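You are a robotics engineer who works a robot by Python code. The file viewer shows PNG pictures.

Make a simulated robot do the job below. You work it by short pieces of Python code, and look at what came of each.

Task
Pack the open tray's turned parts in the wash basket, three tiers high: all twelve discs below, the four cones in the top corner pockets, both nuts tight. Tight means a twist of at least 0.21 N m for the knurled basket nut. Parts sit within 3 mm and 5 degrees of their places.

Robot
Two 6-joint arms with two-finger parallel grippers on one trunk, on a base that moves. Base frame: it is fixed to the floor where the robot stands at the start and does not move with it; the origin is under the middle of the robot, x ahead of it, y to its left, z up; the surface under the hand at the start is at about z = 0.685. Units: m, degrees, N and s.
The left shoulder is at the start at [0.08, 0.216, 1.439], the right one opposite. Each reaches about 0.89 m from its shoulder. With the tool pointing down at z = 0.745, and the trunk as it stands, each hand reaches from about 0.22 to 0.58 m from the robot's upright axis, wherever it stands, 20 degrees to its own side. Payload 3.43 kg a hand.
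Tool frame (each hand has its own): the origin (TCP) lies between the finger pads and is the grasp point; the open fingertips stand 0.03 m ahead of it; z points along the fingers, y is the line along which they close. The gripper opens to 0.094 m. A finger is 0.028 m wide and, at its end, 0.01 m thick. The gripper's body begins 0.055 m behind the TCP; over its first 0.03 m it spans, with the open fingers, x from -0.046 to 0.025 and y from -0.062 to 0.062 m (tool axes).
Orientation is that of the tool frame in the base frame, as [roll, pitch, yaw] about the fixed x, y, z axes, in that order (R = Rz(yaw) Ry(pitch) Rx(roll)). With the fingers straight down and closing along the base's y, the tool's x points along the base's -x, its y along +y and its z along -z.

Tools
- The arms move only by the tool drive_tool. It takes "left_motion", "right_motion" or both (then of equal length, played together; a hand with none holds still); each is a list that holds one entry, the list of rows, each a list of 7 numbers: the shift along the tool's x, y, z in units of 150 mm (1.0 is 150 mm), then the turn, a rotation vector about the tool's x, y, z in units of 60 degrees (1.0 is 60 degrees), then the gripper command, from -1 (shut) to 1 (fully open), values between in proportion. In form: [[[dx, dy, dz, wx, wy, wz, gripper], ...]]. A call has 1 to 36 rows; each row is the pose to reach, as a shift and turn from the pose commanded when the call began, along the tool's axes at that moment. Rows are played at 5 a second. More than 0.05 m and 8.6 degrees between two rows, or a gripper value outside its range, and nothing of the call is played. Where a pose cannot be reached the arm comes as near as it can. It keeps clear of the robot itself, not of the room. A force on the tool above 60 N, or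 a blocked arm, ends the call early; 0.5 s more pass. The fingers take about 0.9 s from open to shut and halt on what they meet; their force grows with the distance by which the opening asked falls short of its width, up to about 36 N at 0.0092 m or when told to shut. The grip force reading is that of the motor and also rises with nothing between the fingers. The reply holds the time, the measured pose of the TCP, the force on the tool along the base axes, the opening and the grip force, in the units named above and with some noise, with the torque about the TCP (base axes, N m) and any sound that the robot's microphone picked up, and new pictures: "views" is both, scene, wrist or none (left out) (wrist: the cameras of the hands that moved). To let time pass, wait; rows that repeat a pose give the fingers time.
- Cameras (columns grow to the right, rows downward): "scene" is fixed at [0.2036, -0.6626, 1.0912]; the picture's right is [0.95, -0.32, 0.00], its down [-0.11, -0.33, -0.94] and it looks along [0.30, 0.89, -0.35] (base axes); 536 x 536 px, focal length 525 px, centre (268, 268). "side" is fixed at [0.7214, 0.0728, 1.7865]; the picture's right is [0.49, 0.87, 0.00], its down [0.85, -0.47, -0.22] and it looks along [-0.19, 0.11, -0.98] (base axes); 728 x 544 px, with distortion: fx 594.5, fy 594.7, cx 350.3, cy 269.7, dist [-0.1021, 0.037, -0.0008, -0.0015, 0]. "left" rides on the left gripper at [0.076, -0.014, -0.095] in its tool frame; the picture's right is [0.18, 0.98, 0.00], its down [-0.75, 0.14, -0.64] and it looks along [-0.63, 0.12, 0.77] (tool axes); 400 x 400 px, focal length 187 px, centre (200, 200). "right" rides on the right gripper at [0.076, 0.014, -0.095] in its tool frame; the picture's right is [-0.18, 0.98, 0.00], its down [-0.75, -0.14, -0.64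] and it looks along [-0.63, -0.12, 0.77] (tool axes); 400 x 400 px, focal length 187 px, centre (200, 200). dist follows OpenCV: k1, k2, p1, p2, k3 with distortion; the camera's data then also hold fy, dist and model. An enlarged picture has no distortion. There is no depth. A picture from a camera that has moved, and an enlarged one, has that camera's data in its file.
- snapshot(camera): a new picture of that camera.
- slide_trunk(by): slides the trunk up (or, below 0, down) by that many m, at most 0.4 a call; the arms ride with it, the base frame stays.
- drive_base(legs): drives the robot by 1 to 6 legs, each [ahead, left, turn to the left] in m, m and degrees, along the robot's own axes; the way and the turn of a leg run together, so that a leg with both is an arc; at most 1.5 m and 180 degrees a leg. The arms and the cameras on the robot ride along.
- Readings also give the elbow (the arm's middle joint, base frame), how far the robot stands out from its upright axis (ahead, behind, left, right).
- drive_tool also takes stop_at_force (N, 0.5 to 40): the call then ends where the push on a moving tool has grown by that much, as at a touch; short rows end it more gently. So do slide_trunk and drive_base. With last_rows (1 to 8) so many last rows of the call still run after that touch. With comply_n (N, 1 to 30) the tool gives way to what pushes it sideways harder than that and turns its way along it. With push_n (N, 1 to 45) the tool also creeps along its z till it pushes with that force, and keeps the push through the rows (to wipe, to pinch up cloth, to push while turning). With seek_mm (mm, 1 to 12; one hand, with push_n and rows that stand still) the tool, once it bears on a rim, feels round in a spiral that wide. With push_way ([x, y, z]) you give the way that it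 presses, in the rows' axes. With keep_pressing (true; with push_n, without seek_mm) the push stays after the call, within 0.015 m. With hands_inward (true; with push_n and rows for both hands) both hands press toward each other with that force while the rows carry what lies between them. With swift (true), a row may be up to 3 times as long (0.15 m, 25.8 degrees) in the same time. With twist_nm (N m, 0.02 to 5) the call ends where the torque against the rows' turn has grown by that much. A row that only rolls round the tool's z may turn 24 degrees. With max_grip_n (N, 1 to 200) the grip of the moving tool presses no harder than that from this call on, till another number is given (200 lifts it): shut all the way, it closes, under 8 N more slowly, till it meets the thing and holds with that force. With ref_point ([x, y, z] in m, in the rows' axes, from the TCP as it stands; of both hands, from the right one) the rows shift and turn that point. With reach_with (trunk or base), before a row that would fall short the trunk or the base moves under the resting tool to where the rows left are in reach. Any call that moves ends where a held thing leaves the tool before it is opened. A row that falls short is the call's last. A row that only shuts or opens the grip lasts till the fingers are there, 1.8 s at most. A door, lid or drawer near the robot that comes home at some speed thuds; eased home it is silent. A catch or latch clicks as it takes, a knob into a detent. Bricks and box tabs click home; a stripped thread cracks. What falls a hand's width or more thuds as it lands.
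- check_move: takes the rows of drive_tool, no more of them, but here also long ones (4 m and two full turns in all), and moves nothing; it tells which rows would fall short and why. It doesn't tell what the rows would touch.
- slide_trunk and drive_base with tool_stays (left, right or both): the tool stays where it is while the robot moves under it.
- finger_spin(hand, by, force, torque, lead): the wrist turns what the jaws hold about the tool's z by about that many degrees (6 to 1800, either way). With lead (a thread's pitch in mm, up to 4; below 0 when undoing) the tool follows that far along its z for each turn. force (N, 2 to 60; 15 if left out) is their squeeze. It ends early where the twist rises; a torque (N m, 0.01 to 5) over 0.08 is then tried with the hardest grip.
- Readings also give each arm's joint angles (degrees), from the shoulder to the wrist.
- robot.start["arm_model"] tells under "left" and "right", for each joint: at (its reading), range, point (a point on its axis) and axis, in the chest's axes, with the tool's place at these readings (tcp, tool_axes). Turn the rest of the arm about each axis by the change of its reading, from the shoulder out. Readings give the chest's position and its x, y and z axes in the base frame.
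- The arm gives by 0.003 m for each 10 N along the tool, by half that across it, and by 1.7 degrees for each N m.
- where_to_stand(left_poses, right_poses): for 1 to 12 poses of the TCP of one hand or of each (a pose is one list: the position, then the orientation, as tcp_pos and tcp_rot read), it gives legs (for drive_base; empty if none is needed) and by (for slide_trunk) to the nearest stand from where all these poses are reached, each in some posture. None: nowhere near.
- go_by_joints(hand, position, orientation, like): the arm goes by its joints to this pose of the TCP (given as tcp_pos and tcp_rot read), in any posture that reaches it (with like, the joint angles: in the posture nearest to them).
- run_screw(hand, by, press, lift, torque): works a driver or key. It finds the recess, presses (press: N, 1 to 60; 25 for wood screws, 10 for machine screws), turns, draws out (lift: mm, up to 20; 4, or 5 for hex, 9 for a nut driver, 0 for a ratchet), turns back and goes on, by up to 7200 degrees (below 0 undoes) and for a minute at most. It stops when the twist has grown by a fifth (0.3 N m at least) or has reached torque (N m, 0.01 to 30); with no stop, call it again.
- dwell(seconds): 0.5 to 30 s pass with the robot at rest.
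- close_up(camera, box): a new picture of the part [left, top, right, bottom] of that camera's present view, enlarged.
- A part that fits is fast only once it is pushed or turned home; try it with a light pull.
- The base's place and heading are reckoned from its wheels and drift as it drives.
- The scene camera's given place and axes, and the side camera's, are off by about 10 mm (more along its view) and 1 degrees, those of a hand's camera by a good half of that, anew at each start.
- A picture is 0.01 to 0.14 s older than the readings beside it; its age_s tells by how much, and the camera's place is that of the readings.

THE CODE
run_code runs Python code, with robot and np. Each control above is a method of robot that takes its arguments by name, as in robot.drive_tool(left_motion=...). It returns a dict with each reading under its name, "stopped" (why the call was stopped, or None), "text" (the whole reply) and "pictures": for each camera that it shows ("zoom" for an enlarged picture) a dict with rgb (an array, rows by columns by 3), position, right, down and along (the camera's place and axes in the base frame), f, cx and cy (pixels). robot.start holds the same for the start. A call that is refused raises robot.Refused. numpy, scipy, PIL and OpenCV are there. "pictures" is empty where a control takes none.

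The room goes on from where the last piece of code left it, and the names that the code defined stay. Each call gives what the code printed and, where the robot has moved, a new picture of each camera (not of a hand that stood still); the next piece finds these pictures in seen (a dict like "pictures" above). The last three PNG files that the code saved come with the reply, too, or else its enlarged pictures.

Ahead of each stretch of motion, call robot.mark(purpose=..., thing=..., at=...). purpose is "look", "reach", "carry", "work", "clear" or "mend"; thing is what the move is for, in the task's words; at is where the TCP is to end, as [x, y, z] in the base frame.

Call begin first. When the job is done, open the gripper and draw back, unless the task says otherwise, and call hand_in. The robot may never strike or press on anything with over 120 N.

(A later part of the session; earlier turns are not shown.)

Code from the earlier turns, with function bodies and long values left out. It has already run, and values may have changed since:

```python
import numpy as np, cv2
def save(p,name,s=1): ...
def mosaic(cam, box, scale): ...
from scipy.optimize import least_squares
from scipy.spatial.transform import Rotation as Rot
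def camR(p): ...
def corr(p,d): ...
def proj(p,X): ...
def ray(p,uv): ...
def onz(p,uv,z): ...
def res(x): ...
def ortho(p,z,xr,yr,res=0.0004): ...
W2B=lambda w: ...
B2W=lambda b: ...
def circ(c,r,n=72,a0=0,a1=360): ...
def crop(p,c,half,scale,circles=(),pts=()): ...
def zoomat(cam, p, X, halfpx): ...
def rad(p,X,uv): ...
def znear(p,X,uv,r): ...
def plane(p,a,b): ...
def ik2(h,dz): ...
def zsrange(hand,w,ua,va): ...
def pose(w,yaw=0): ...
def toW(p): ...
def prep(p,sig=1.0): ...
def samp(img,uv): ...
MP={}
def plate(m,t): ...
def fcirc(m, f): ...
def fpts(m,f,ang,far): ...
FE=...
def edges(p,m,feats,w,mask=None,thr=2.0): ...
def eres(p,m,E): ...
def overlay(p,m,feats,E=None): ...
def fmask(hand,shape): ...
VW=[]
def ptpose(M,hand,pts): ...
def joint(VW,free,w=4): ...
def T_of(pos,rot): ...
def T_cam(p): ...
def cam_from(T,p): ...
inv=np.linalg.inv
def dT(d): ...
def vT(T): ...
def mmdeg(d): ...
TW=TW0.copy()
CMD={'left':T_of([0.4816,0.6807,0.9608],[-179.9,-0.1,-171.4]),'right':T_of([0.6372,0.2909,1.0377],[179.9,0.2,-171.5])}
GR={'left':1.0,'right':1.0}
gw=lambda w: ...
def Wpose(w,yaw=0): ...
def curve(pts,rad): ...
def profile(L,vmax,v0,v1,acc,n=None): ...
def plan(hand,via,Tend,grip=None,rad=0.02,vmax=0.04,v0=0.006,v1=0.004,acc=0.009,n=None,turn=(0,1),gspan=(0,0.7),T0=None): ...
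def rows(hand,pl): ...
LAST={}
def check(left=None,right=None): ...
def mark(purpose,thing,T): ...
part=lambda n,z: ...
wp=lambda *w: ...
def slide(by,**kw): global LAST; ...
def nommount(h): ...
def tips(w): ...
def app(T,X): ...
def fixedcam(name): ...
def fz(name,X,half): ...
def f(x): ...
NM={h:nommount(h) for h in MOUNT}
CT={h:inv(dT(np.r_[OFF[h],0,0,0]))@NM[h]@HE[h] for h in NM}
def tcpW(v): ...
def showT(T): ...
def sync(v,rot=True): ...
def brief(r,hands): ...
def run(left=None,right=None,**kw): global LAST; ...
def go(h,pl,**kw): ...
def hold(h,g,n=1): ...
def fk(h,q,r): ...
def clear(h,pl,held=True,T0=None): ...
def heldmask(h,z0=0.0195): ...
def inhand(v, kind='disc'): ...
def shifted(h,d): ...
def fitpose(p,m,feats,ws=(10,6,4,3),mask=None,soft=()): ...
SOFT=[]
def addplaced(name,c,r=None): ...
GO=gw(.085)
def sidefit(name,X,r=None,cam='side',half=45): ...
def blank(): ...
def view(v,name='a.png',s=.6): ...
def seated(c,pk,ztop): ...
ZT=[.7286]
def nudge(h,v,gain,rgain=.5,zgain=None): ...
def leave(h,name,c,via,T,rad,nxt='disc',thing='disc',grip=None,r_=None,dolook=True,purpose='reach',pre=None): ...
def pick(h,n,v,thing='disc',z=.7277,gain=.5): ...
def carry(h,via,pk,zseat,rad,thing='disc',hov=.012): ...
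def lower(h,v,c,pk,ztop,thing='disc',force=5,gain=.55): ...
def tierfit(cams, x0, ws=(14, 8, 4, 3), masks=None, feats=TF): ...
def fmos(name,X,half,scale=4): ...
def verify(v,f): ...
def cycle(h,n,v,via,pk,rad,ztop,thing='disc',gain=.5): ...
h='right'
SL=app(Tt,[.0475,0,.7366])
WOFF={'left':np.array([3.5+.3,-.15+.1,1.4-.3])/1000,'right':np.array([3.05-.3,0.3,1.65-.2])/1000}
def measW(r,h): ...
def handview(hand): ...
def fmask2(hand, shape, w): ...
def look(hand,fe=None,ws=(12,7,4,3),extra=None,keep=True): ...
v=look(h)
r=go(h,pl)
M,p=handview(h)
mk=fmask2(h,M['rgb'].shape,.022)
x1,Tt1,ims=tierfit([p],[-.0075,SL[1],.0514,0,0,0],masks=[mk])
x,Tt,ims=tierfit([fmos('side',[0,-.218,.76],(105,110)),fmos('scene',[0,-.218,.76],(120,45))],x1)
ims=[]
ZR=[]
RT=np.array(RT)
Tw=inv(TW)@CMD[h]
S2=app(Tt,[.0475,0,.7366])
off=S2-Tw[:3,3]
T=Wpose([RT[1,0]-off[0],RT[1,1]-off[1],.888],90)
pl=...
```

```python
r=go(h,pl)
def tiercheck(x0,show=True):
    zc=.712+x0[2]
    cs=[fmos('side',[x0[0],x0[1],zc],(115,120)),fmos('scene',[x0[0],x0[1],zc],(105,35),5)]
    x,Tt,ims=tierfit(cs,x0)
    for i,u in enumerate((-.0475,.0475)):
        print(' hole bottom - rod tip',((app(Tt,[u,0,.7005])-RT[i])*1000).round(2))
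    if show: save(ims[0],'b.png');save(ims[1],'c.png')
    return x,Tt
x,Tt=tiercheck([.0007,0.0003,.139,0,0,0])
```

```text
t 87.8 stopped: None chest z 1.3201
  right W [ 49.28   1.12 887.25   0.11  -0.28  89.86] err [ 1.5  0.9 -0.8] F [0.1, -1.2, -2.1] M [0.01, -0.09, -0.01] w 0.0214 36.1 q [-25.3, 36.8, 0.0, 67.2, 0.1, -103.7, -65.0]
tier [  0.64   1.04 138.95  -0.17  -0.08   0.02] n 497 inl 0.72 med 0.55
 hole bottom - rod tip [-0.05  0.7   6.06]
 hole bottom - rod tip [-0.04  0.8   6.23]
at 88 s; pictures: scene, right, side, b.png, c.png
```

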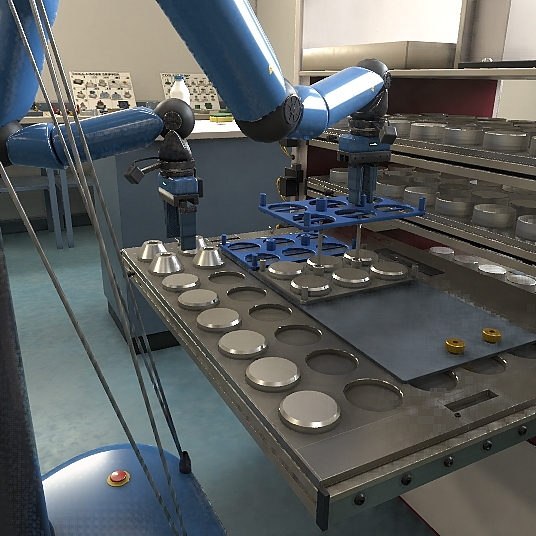

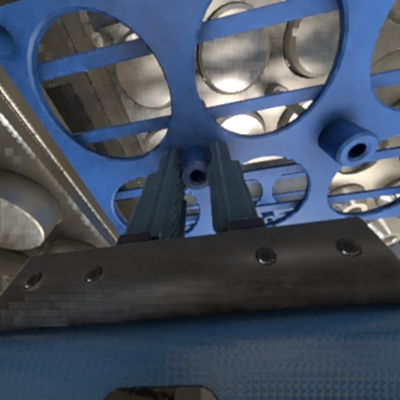

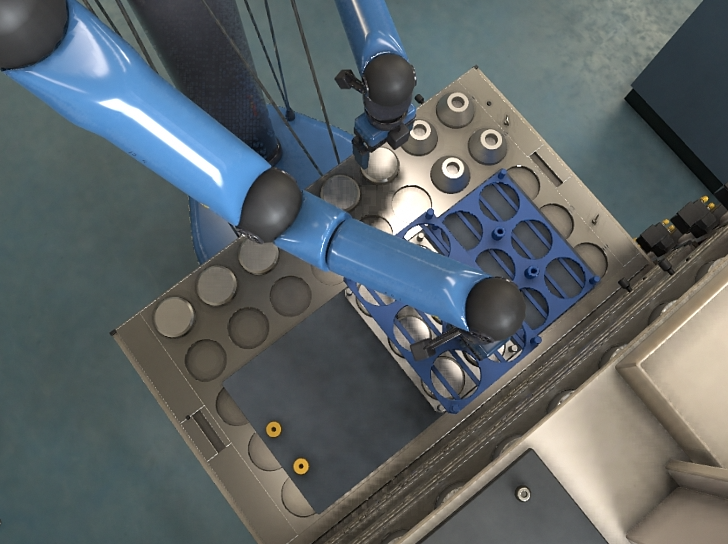

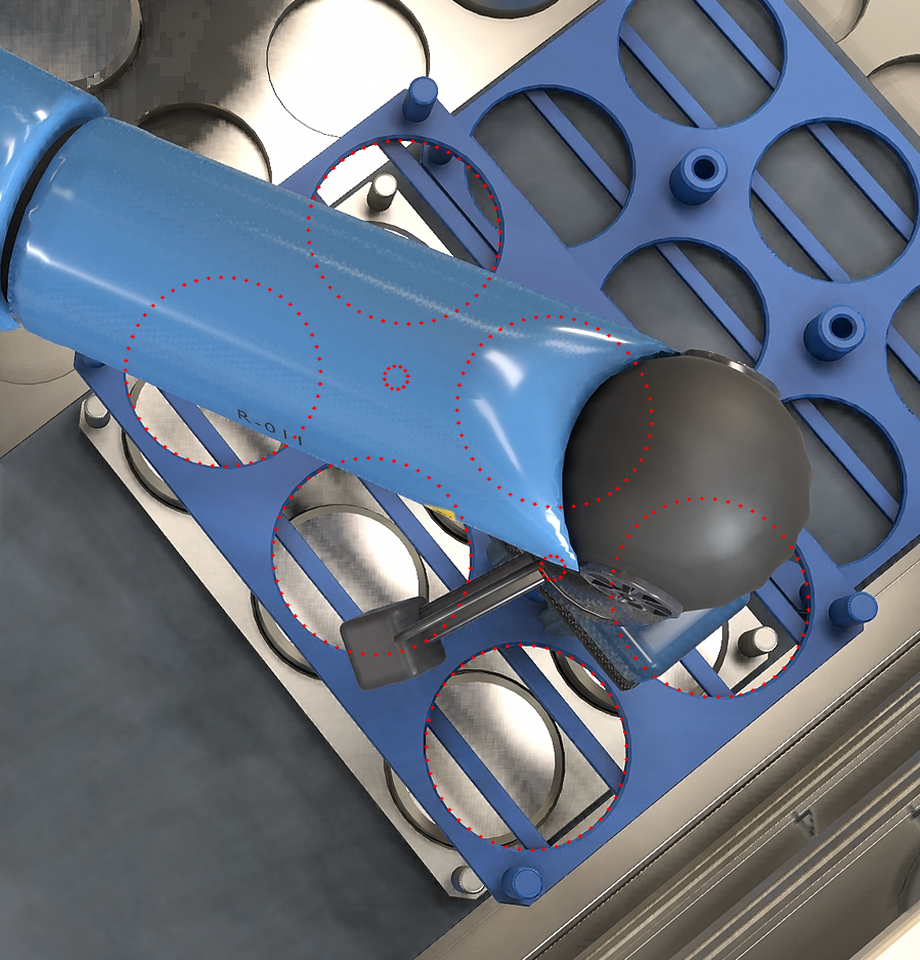

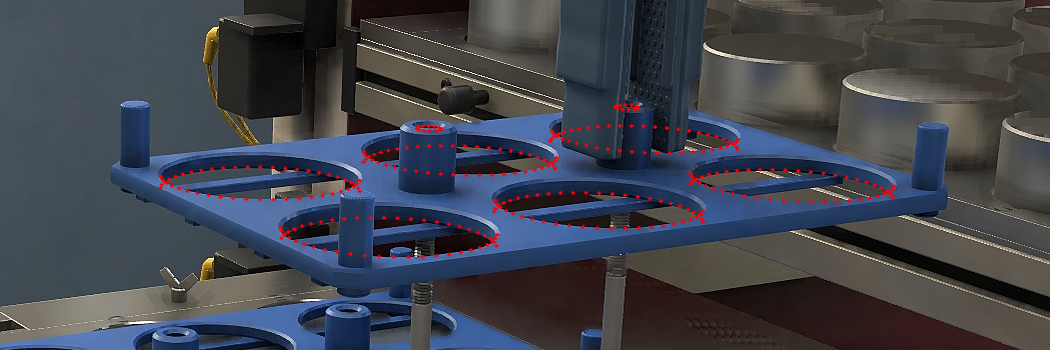

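```python
T1=shifted(h,[0,-.0004,-.003]); T2=shifted(h,[-.0002,-.0005,-.1035])
pl=plan(h,[T1[:3,3]],T2,rad=.002,vmax=.005,v0=.002,v1=.002,acc=.0004)
print(len(pl))
r=go(h,pl,stop_at_force=7)
zz=measW(r,h)[2,3]
x,Tt=tiercheck([.0005,0.0003,zz-.7487,0,0,0])
```

```text
26
t 93.3 stopped: None chest z 1.3201
  right W [ 49.1    1.67 784.98   0.19  -0.06  89.91] err [1.5 2.  0.5] F [-0.2, -0.3, -1.1] M [0.07, 0.07, -0.02] w 0.0214 36.3 q [-25.3, 37.7, 0.0, 47.1, 0.0, -84.7, -65.0]
tier [-0.13  0.17 36.05  0.07  0.05 -0.05] n 484 inl 0.8 med 0.44
 hole bottom - rod tip [ -0.83  -0.06 -96.74]
 hole bottom - rod tip [ -0.83  -0.08 -96.78]
at 93 s; pictures: scene, right, side, b.png, c.png
```

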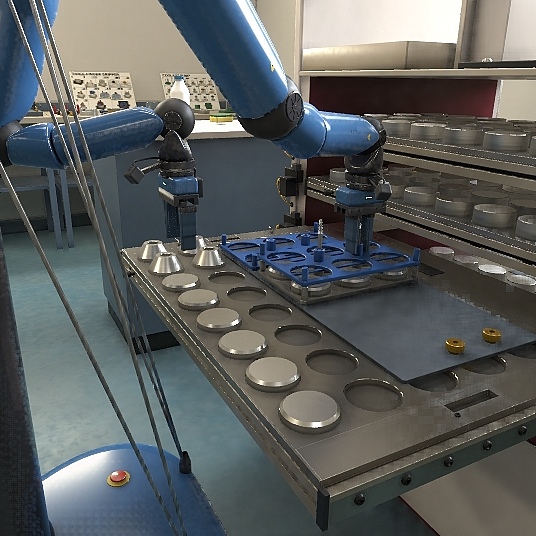

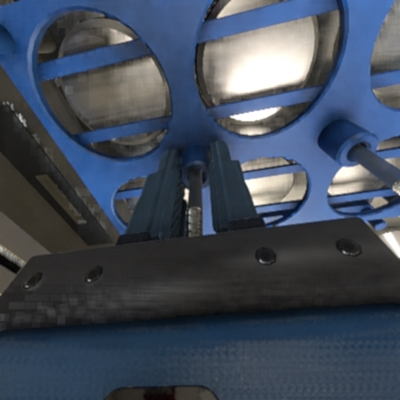

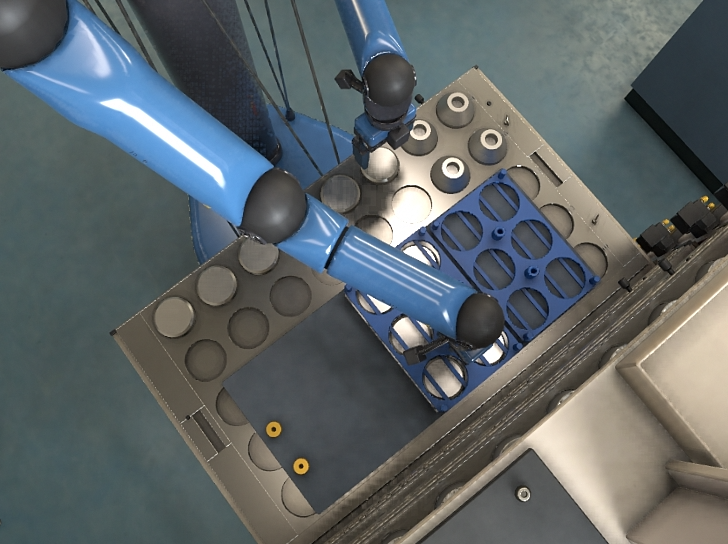

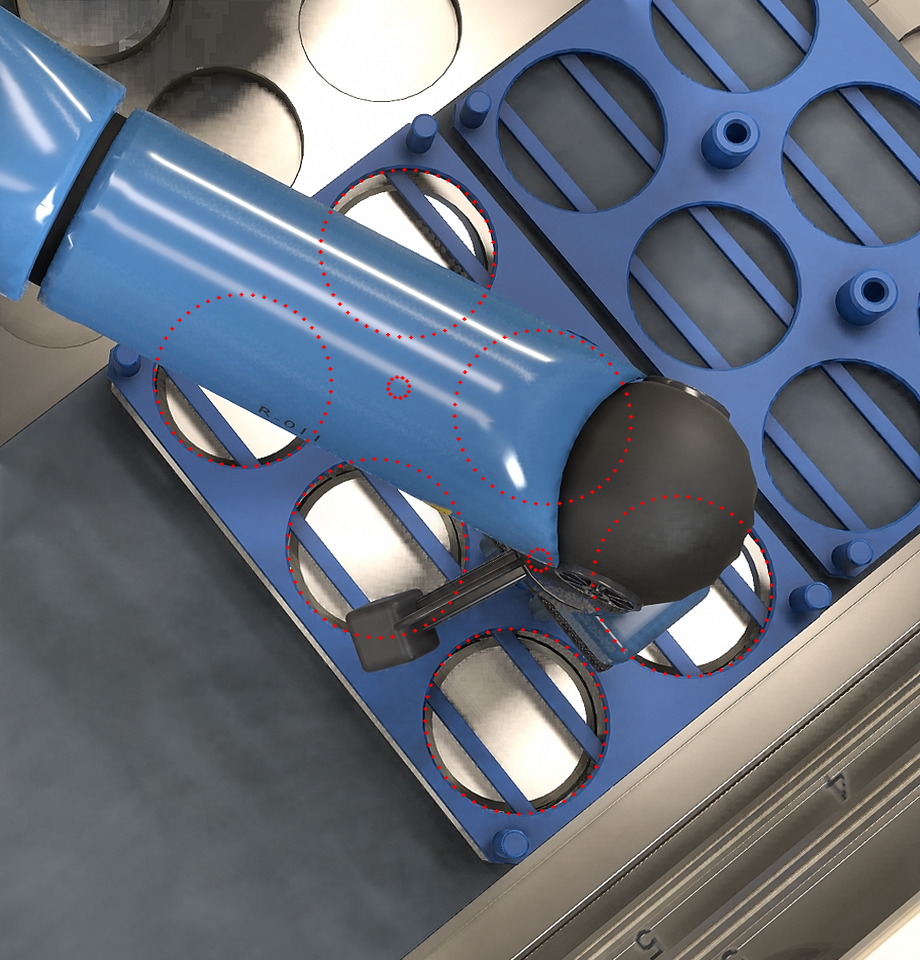

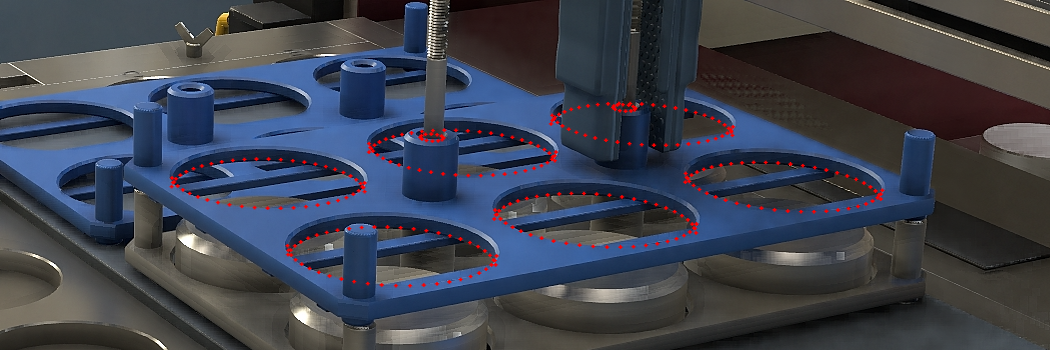

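```python
mark('clear','basket tier',Wpose([.0475,-.08,.82],90))
r=go(h,hold(h,gw(.042)),views='none')
T=Wpose(part('A8',.744))
pl=plan(h,[wp(.048,0,.805),wp(.048,-.07,.822),wp(.03,-.13,.822),wp(part('A8',.775))],T,grip=GO,rad=[.012,.02,.04,.03],turn=(.33,.85),gspan=(.4,1),v1=.003,n=22)
cl=clear(h,pl,False); print(len(pl),cl); t=check(right=pl)
assert 'short' not in t and cl[0]>.006
mark('reach','disc',T)
r=go(h,pl)
x,Tt=tiercheck([0,0.0002,.036,0,0,0])
MP['Ru'],MP['Rv'],MP['Ra'],MP['Rz']=x[0],x[1],x[5],x[2]
FE=[f for f in FE if not (f[0]=='pock' and f[1]=='S') and f[0]!='c' and not (f[0]=='hole' and f[1]=='R')]
v=look(h); view(v)
```

```text
t 94.3 stopped: None chest z 1.3201
  right W [ 47.38   0.81 784.75  -0.08  -0.08  89.85] err [-0.2  1.1  0.2] F [0.5, -0.2, 0.5] M [0.02, 0.01, 0.0] w 0.0426 0.0 q [-25.3, 37.8, 0.0, 46.8, 0.0, -84.5, -65.0]
22 (np.float64(0.0015), (-0.025, -0.062, -0.055), array([ 0.048, -0.   ,  0.784]))
check: right hand would fall short: row 18, 19, 20, 21, 22 (row 18: the arm would meet the robot's body; short by 0.012 m and 3.0 degrees; no clear posture reaches the last pose from here; it does with the base 0.0 m ahead and 0.1 to the left; it does with the tool turned by [-12.0, 9.0, 0.0] degrees about the base axes; with reach_with the robot looks for a place from which the rows are in reach)
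Traceback (most recent call last):
  File "code43", line 7, in <module>
    assert 'short' not in t and cl[0]>.006
           ^^^^^^^^^^^^^^^^^^^^^^^^^^^^^^^
AssertionError
at 94 s; pictures: scene, right, side
```

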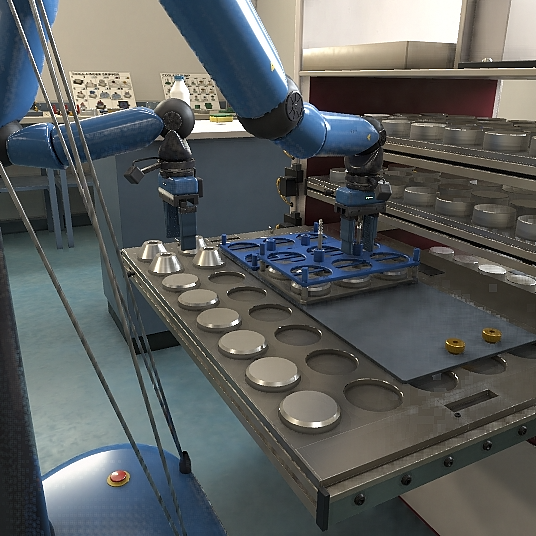

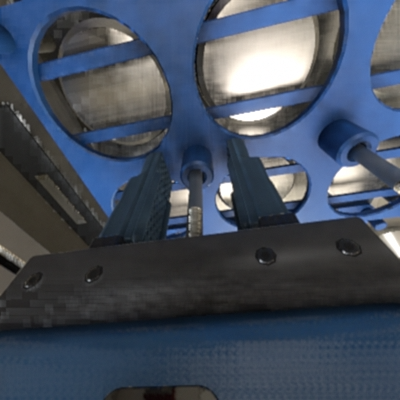

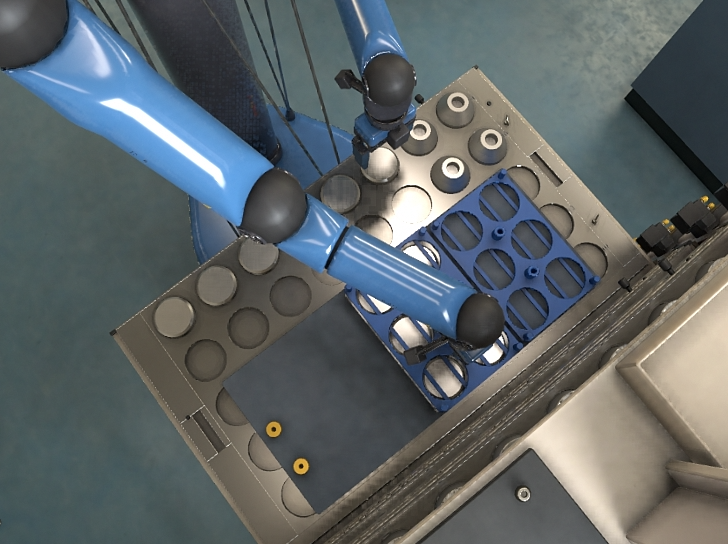

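```python
def reach(h,ws,yaw=0):
    pl=[(Wpose(w,yaw),GR[h]) for w in ws]
    return robot.check_move(**{h+'_motion':rows(h,pl)})['text']
for n in ('A8','A7','A6','A5'):
    print(n,reach('right',[(.03,-.13,.822),part(n,.80),part(n,.765),part(n,.744),part(n,.727)]))
for n in ('A5','A4','A3','A2','A1','B1','B2'):
    print(n,reach('left',[part(n,.80),part(n,.765),part(n,.744),part(n,.727)]))
```

```text
A8 right hand would fall short: row 2, 3, 4, 5 (row 2: the arm would meet the robot's body; short by 0.046 m and 0.0 degrees; the last pose is in reach with the trunk moved by 0.15 m; with reach_with the robot looks for a place from which the rows are in reach)
A7 every row is in reach
A6 every row is in reach
A5 every row is in reach
A5 left hand would fall short: row 1 (row 1: the arm would meet the other arm; short by 0.011 m and 0.0 degrees; another posture of the arm reaches the last pose; with reach_with the robot looks for a place from which the rows are in reach)
A4 every row is in reach
A3 every row is in reach
A2 every row is in reach
A1 left hand would fall short: row 1, 2, 3, 4 (row 1: the arm would meet the robot's body; short by 0.073 m and 0.0 degrees; the last pose is in reach with the trunk moved by 0.15 m; with reach_with the robot looks for a place from which the rows are in reach)
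B1 every row is in reach
B2 every row is in reach
at 94 s; pictures: scene, side
```

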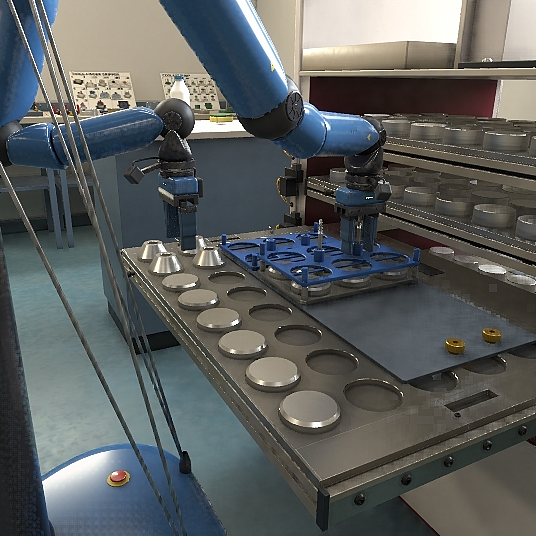

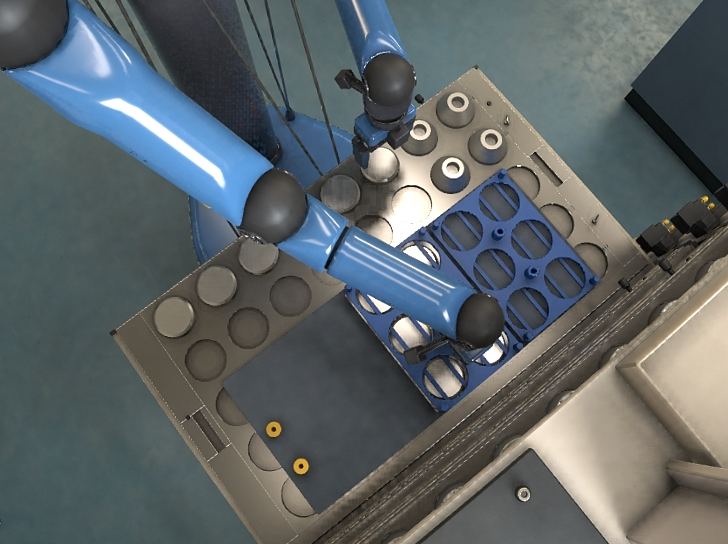

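```python
T=Wpose(part('A7',.744))
pl=plan(h,[wp(.0476,0,.805),wp(.0476,-.07,.822),wp(.02,-.13,.822),wp(part('A7',.775))],T,grip=GO,rad=[.012,.02,.04,.03],turn=(.33,.85),gspan=(.4,1),v1=.003,n=21)
cl=clear(h,pl[2:],False,T0=pl[1][0]); print(len(pl),cl); t=check(right=pl)
assert 'short' not in t and cl[0]>.006
mark('reach','disc',T)
r=go(h,pl)
x,Tt=tiercheck([0,0.0002,.036,0,0,0])
MP['Ru'],MP['Rv'],MP['Ra'],MP['Rz']=x[0],x[1],x[5],x[2]
FE=[f for f in FE if not (f[0]=='pock' and f[1]=='S') and f[0]!='c' and not (f[0]=='hole' and f[1]=='R')]
v=look(h); view(v)
```

```text
21 (np.float64(0.0169), (-0.018, 0.021, 0.03), array([ 0.048, -0.015,  0.808]))
check: every row is in reach
t 98.9 stopped: None chest z 1.3201
  right W [-296.95 -271.02  743.72    0.07   -0.26    0.06] err [ 0.3 -0.2 -0.3] F [-0.2, 0.3, -0.1] M [0.0, -0.06, 0.05] w 0.0849 0.0 q [10.9, -29.9, 0.0, 119.5, -0.1, -89.3, -11.3]
tier [-0.05  0.46 35.9   0.16  0.08 -0.01] n 603 inl 0.87 med 0.34
 hole bottom - rod tip [ -0.76   0.21 -96.86]
 hole bottom - rod tip [ -0.75   0.26 -96.95]
look right 121 med 0.24 inl 0.98 shift [-0.62 -0.04 -0.48] rot [-0.17 -0.    0.13] tcp [-297.53 -271.18  743.28   -0.1    -0.26    0.18] vs cmd [-0.26 -0.39 -0.72]
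at 99 s; pictures: scene, right, side, b.png, c.png, a.png
```

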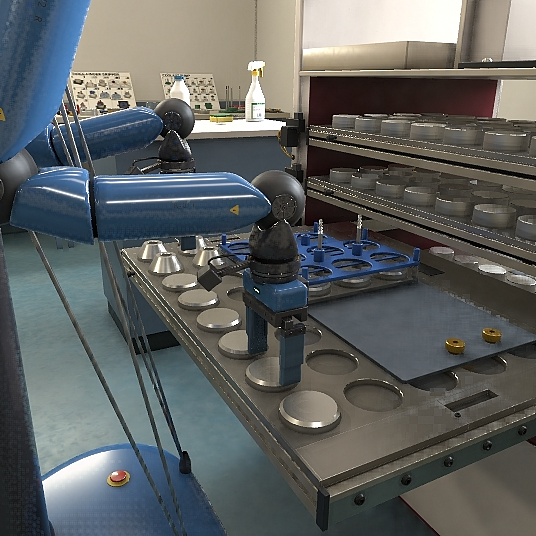

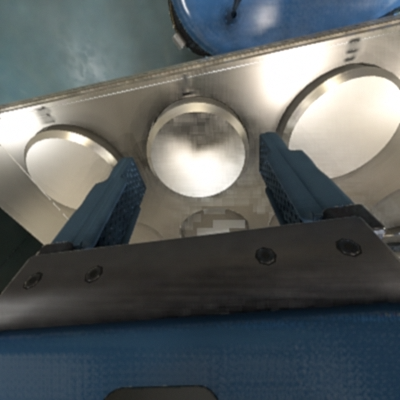

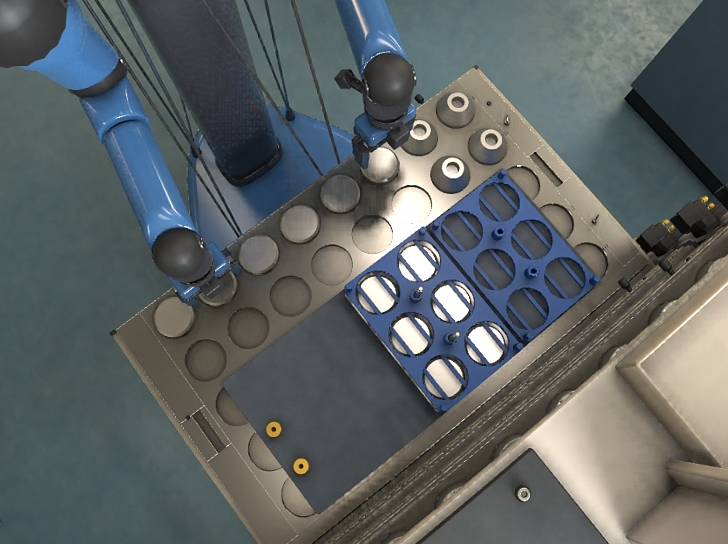

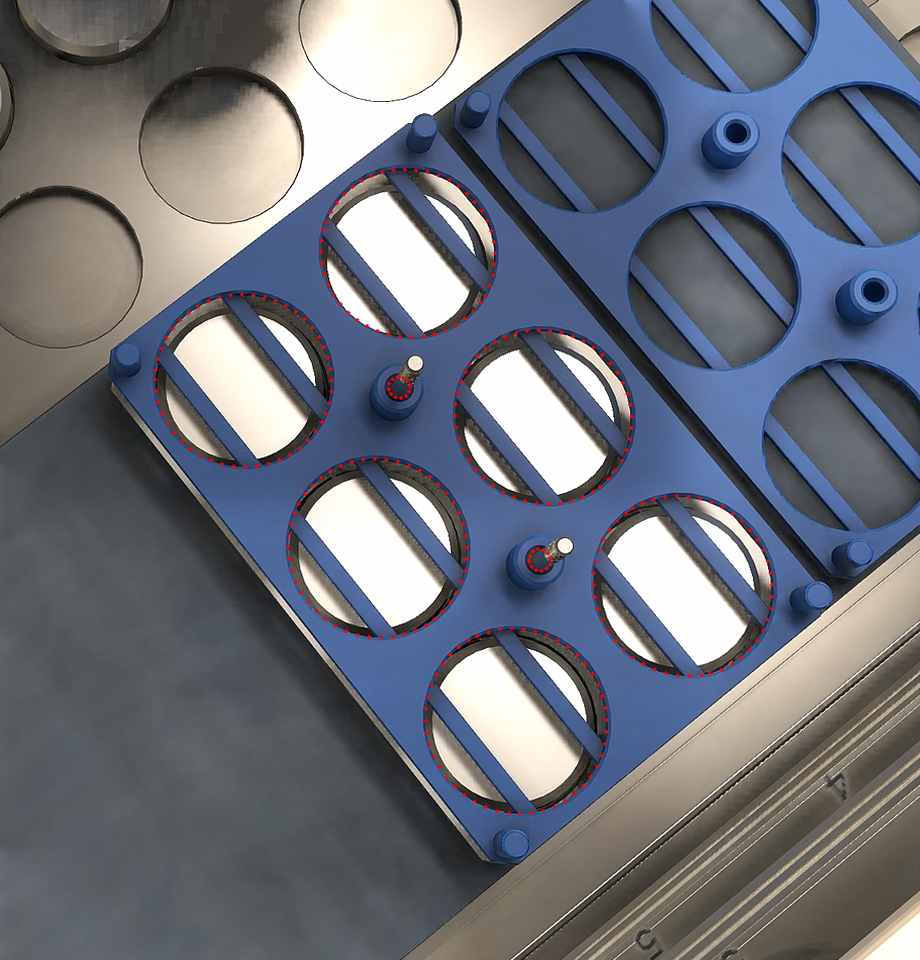

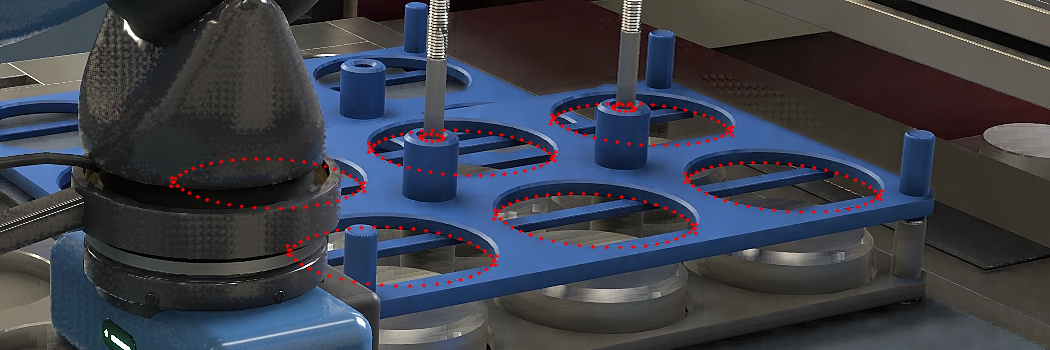

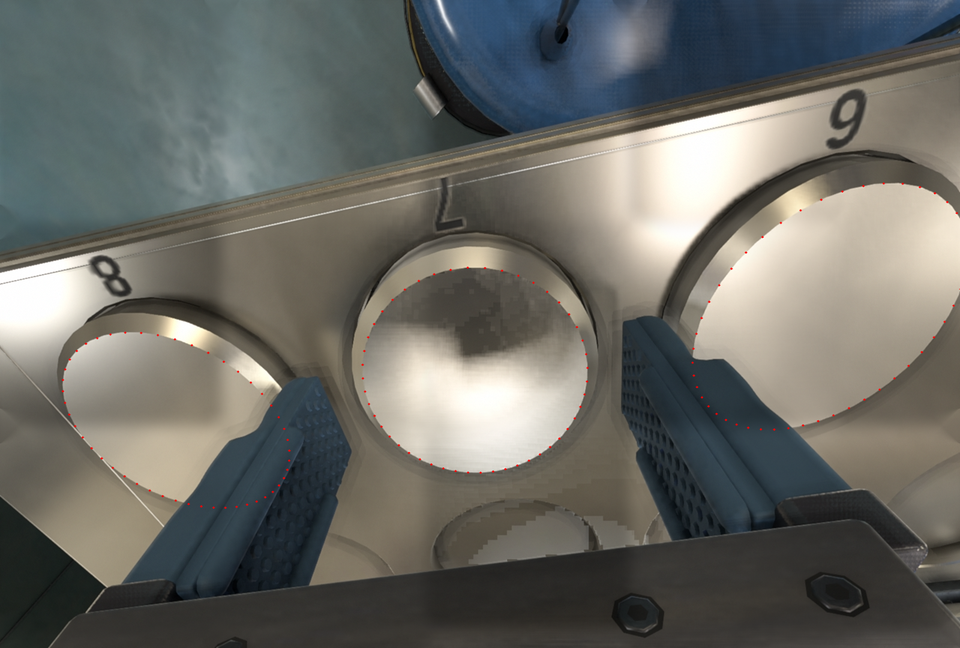

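```python
ZT.append(.7286+.036)
def pock(t,i,j): return tuple(fcirc(MP,('pock',t,i,j))[0][:2])
pk=pock('R',1,-1); print(pk)
v,c,ok=cycle('right','A7',v,[part('A7',.785),(-.05,-.165,.826),(.095,-.115,.826),(*pk,.826)],pk,[.025,.08,.045,.018],ZT[1])
view(v)
if ok:
    v=leave('right','R1R',c,[(*pk,.821),(.095,-.11,.821),(-.08,-.15,.821),part('A6',.785)],Wpose(part('A6',.744)),[.015,.04,.08,.03])
    cc,z,_=sidefit('R1R',[*pk,ZT[1]])
```

```text
(np.float64(0.09494206577482044), np.float64(-0.047042166007104765))
verify ('disc', 'A7') 58
t 101.6 stopped: None chest z 1.3201
  right W [-297.43 -268.93  726.63    0.11    0.02   -0.32] err [-0.2  1.9 -1.1] F [-0.2, 0.9, 0.5] M [-0.01, -0.01, -0.04] w 0.0741 36.3 q [10.7, -29.2, 0.0, 116.2, 0.0, -87.1, -10.8]
20 (np.float64(0.0238), (-0.025, -0.062, -0.055), array([ 0.095, -0.047,  0.795]))
check: every row is in reach
t 105.9 stopped: None chest z 1.3201
  right W [ 96.85 -48.79 792.85   0.17   0.07  -0.26] err [ 1.9 -1.8 -2.5] F [-0.7, -0.2, -2.8] M [0.01, 0.0, 0.03] w 0.0741 36.0 q [-19.0, 45.8, 0.0, 33.4, 0.0, -79.3, 18.8]
look right 64 med 0.84 inl 0.61 shift [-0.97 -0.1   0.33] rot [-0.04  0.03  0.16] tcp [ 95.87 -48.77 793.16   0.13   0.1   -0.1 ] vs cmd [ 0.93 -1.73 -2.24]
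in hand [ 0.31  0.08 19.01  0.06 -0.07  0.  ] n 60 inl 1.0
part top in W [ 95.52 -48.65 774.15   0.07   0.03  -0.1 ]
ok False
at 106 s; pictures: scene, right, side, a.png
```

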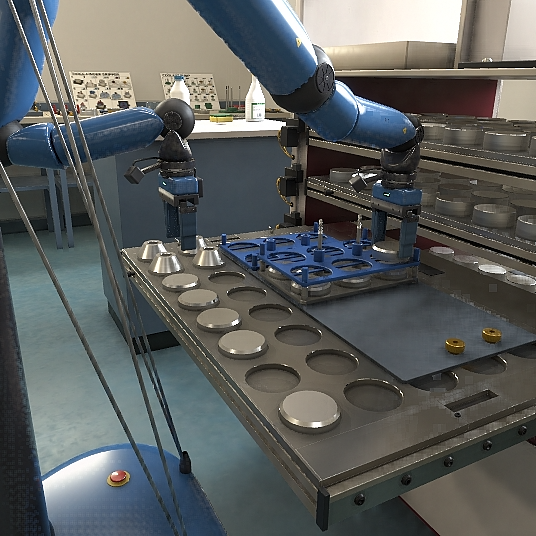

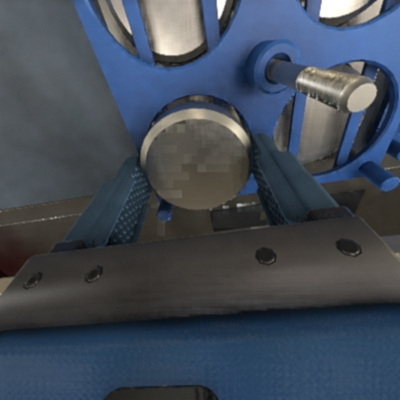

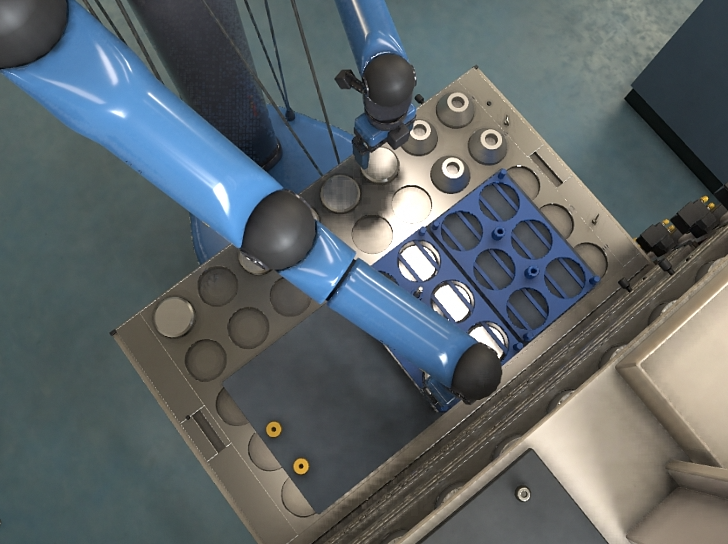

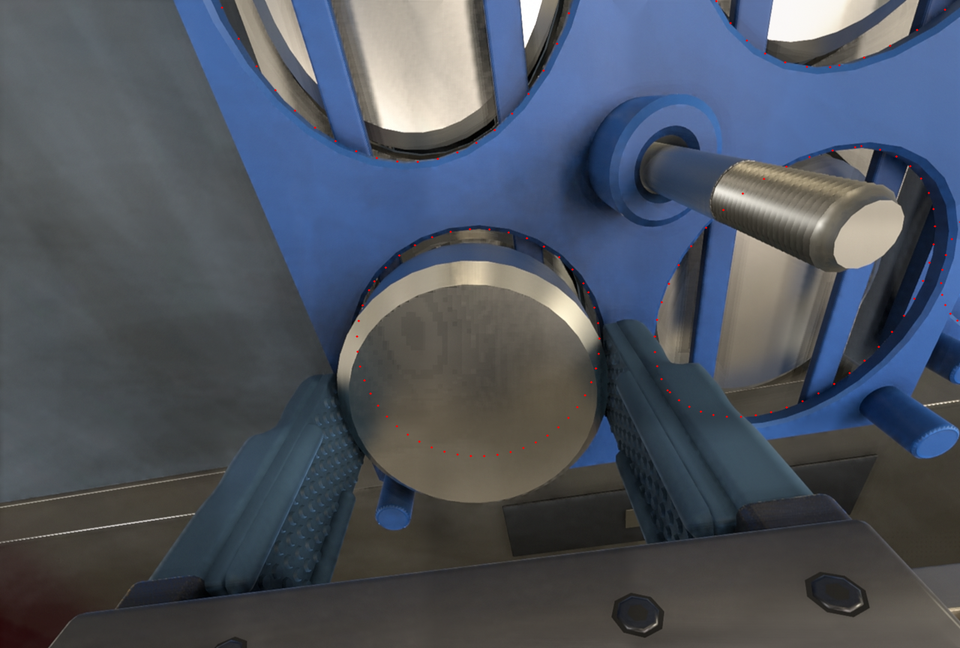

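```python
def cycle(h,n,v,via,pk,rad,ztop,thing='disc',gain=.5):
    verify(v,(thing,n))
    pick(h,n,v,thing,gain=gain)
    v,c=carry(h,via,pk,ztop+(.0188 if thing=='disc' else -.004),rad,thing)
    if np.hypot(*(c[:2,3]-pk))<.004 and np.degrees(np.arccos(-c[2,2]))<2 and (np.abs(eres(v['p'],v['mm'],v['E']))<1).sum()>30:
        v,c=lower(h,v,c,pk,ztop,thing); ok=seated(c,pk,ztop)
    else: ok=False
    print('ok',ok); return v,c,ok
v,c=lower(h,v,c,pk,ZT[1],gain=.65); ok=seated(c,pk,ZT[1]); view(v)
if ok:
    v=leave('right','R1R',c,[(*pk,.821),(.095,-.11,.821),(-.08,-.16,.821),part('A6',.785)],Wpose(part('A6',.744)),[.015,.04,.08,.03])
    cc,z,_=sidefit('R1R',[*pk,ZT[1]])
```

```text
move [-0.58  1.61 -9.55]
t 107.0 stopped: None chest z 1.3213
  right W [ 96.1  -45.82 783.43   0.11   0.02  -0.11] err [ 1.4  0.2 -1.5] F [-0.7, -0.2, -1.9] M [0.01, -0.01, 0.02] w 0.0741 35.8 q [-19.2, 47.9, 0.0, 27.2, 0.0, -75.2, 19.0]
look right 58 med 0.68 inl 0.74 shift [-0.17 -0.14  0.5 ] rot [-0.05  0.04  0.1 ] tcp [ 95.89 -45.92 783.89   0.07   0.06  -0.01] vs cmd [ 1.2   0.12 -1.09]
in hand [ 0.31  0.08 19.02  0.1  -0.07  0.  ] n 60 inl 1.0
part top in W [ 95.56 -45.81 764.88  -0.04  -0.    -0.01]
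seat err [0.62 1.23 0.28] tilt 0.04
17 (np.float64(0.0194), (-0.025, -0.062, -0.055), array([ 0.095, -0.046,  0.785]))
check: every row is in reach
t 108.0 stopped: None chest z 1.3213
  right W [ 95.55 -46.67 784.65   0.     0.1   -0.25] err [ 0.4 -0.7  0.1] F [-0.1, -0.3, 0.5] M [-0.01, -0.03, 0.02] w 0.0845 0.1 q [-19.2, 48.1, 0.0, 26.9, 0.0, -75.0, 19.0]
t 111.9 stopped: None chest z 1.322
  right W [-296.79 -170.86  743.1     0.18    0.11   -0.32] err [ 1.   1.8 -0.9] F [0.6, -0.5, -0.3] M [-0.02, 0.0, 0.05] w 0.0845 0.0 q [-21.7, -27.9, 0.0, 118.0, 0.0, -90.2, 21.5]
look right 107 med 0.21 inl 0.97 shift [ 0.89 -1.44  0.09] rot [-0.12 -0.    0.2 ] tcp [-295.85 -172.26  743.21    0.07    0.11   -0.12] vs cmd [ 1.97  0.35 -0.79]
R1R side [ 95.59 -46.26 764.6 ] n 60 inl 1.0
at 112 s; pictures: scene, right, side, a.png
```

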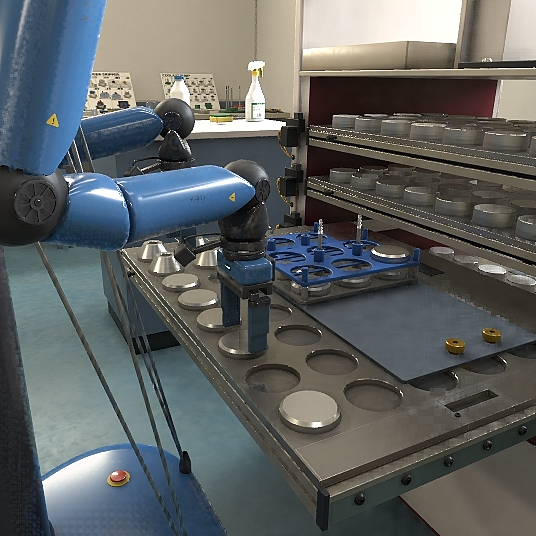

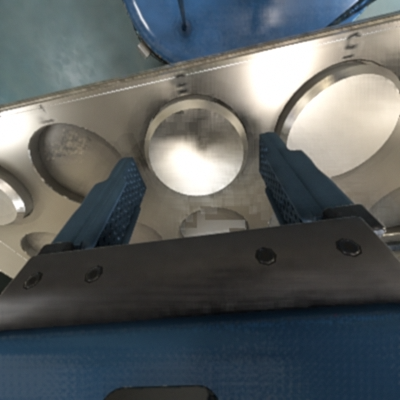

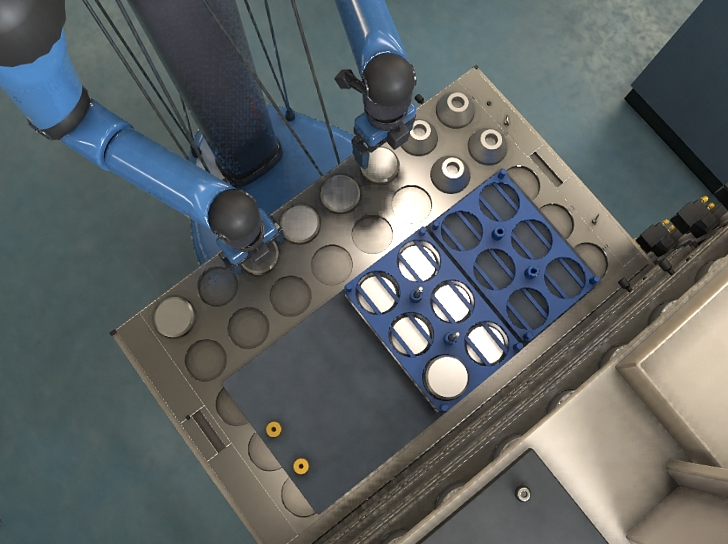

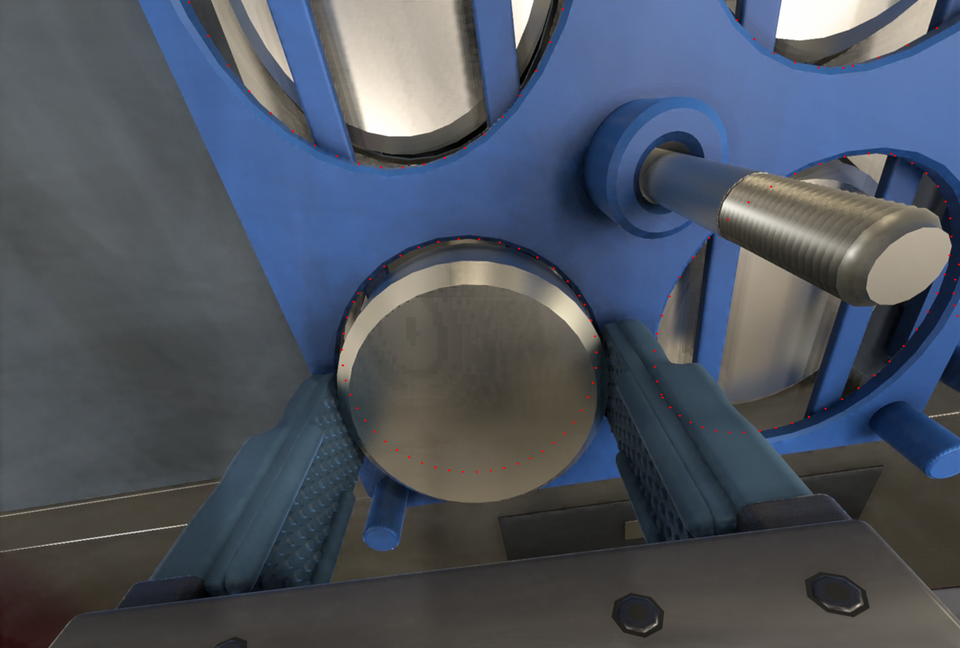

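```python
pk=pock('R',0,-1)
v,c,ok=cycle('right','A6',v,[part('A6',.80),(-.20,-.155,.826),(0,-.115,.826),(*pk,.826)],pk,[.03,.05,.045,.018],ZT[1])
view(v)
if ok:
    leave('right','R0R',c,[(*pk,.821),(0,-.115,.821),(-.09,-.23,.821)],Wpose([-.20,-.355,.78]),[.015,.04,.08],dolook=False)
    cc,z,_=sidefit('R0R',[*pk,ZT[1]])
    vl=look('left')
```

```text
verify ('disc', 'A6') 55
t 114.3 stopped: None chest z 1.322
  right W [-297.66 -173.73  725.56    0.12    0.08   -0.15] err [ 0.2 -1.1 -2.1] F [0.0, 1.0, 1.1] M [-0.04, 0.0, 0.01] w 0.0748 36.0 q [-21.6, -27.8, 0.0, 115.0, 0.0, -87.3, 21.4]
18 (np.float64(0.0238), (-0.025, -0.062, -0.055), array([-0.   , -0.047,  0.795]))
check: every row is in reach
t 118.4 stopped: None chest z 1.3211
  right W [ -1.08 -47.23 797.15   0.12   0.08  -0.14] err [-1.  -0.2  1.8] F [-1.1, -0.5, -3.1] M [0.01, 0.06, 0.02] w 0.0748 36.1 q [-22.7, 23.9, 0.0, 72.1, 0.0, -96.1, 22.5]
look right 109 med 0.51 inl 0.61 shift [0.2  0.52 0.11] rot [-0.09  0.05  0.06] tcp [ -0.94 -46.78 797.23   0.03   0.13  -0.08] vs cmd [-0.89  0.23  1.83]
in hand [ 0.21  0.07 18.51 -0.27 -0.55  0.  ] n 59 inl 0.86
part top in W [ -1.2  -46.7  778.71   0.3   -0.42  -0.08]
move [  1.14  -0.32 -14.11]
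t 119.6 stopped: None chest z 1.3211
  right W [  1.1  -48.28 783.27   0.06   0.08  -0.21] err [ 0.4 -1.   1.6] F [0.2, 0.6, -1.7] M [-0.01, 0.0, 0.02] w 0.0748 35.9 q [-22.5, 24.3, 0.0, 69.0, 0.0, -93.4, 22.3]
look right 77 med 0.85 inl 0.6 shift [-0.25  0.   -0.19] rot [-0.07  0.01  0.14] tcp [  0.87 -48.23 783.09  -0.01   0.09  -0.07] vs cmd [ 0.19 -1.    1.45]
in hand [ 0.23  0.08 18.58  0.02 -0.24  0.  ] n 59 inl 0.93
part top in W [  0.62 -48.15 764.51  -0.03  -0.15  -0.07]
seat err [ 0.68 -1.14 -0.09] tilt 0.15
ok True
14 (np.float64(0.0179), (-0.025, -0.062, -0.055), array([ 0.001, -0.048,  0.782]))
check: every row is in reach
t 120.3 stopped: None chest z 1.3211
  right W [  1.01 -49.35 784.45   0.     0.1   -0.25] err [ 0.3 -1.7  2.2] F [0.2, 1.3, -0.2] M [-0.02, -0.01, 0.01] w 0.0852 0.0 q [-22.5, 24.3, 0.0, 69.0, 0.0, -93.5, 22.3]
t 123.5 stopped: None chest z 1.3211
  right W [-201.1  -357.75  780.27    0.22    0.05   -0.12] err [-1.1 -2.7  0.3] F [0.1, -0.2, -0.4] M [0.0, 0.01, 0.03] w 0.0852 0.0 q [24.2, -10.6, 0.0, 112.0, 0.0, -101.5, -24.4]
R0R side [  0.57 -48.44 764.6 ] n 60 inl 1.0
look left 364 med 0.15 inl 0.97 shift [-0.62  0.12  0.36] rot [ 0.01 -0.    0.06] tcp [-296.01  120.58  815.47   -0.05   -0.35   -0.26] vs cmd [ 1.67 -0.31 -1.53]
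at 123 s; pictures: scene, right, side, a.png
```

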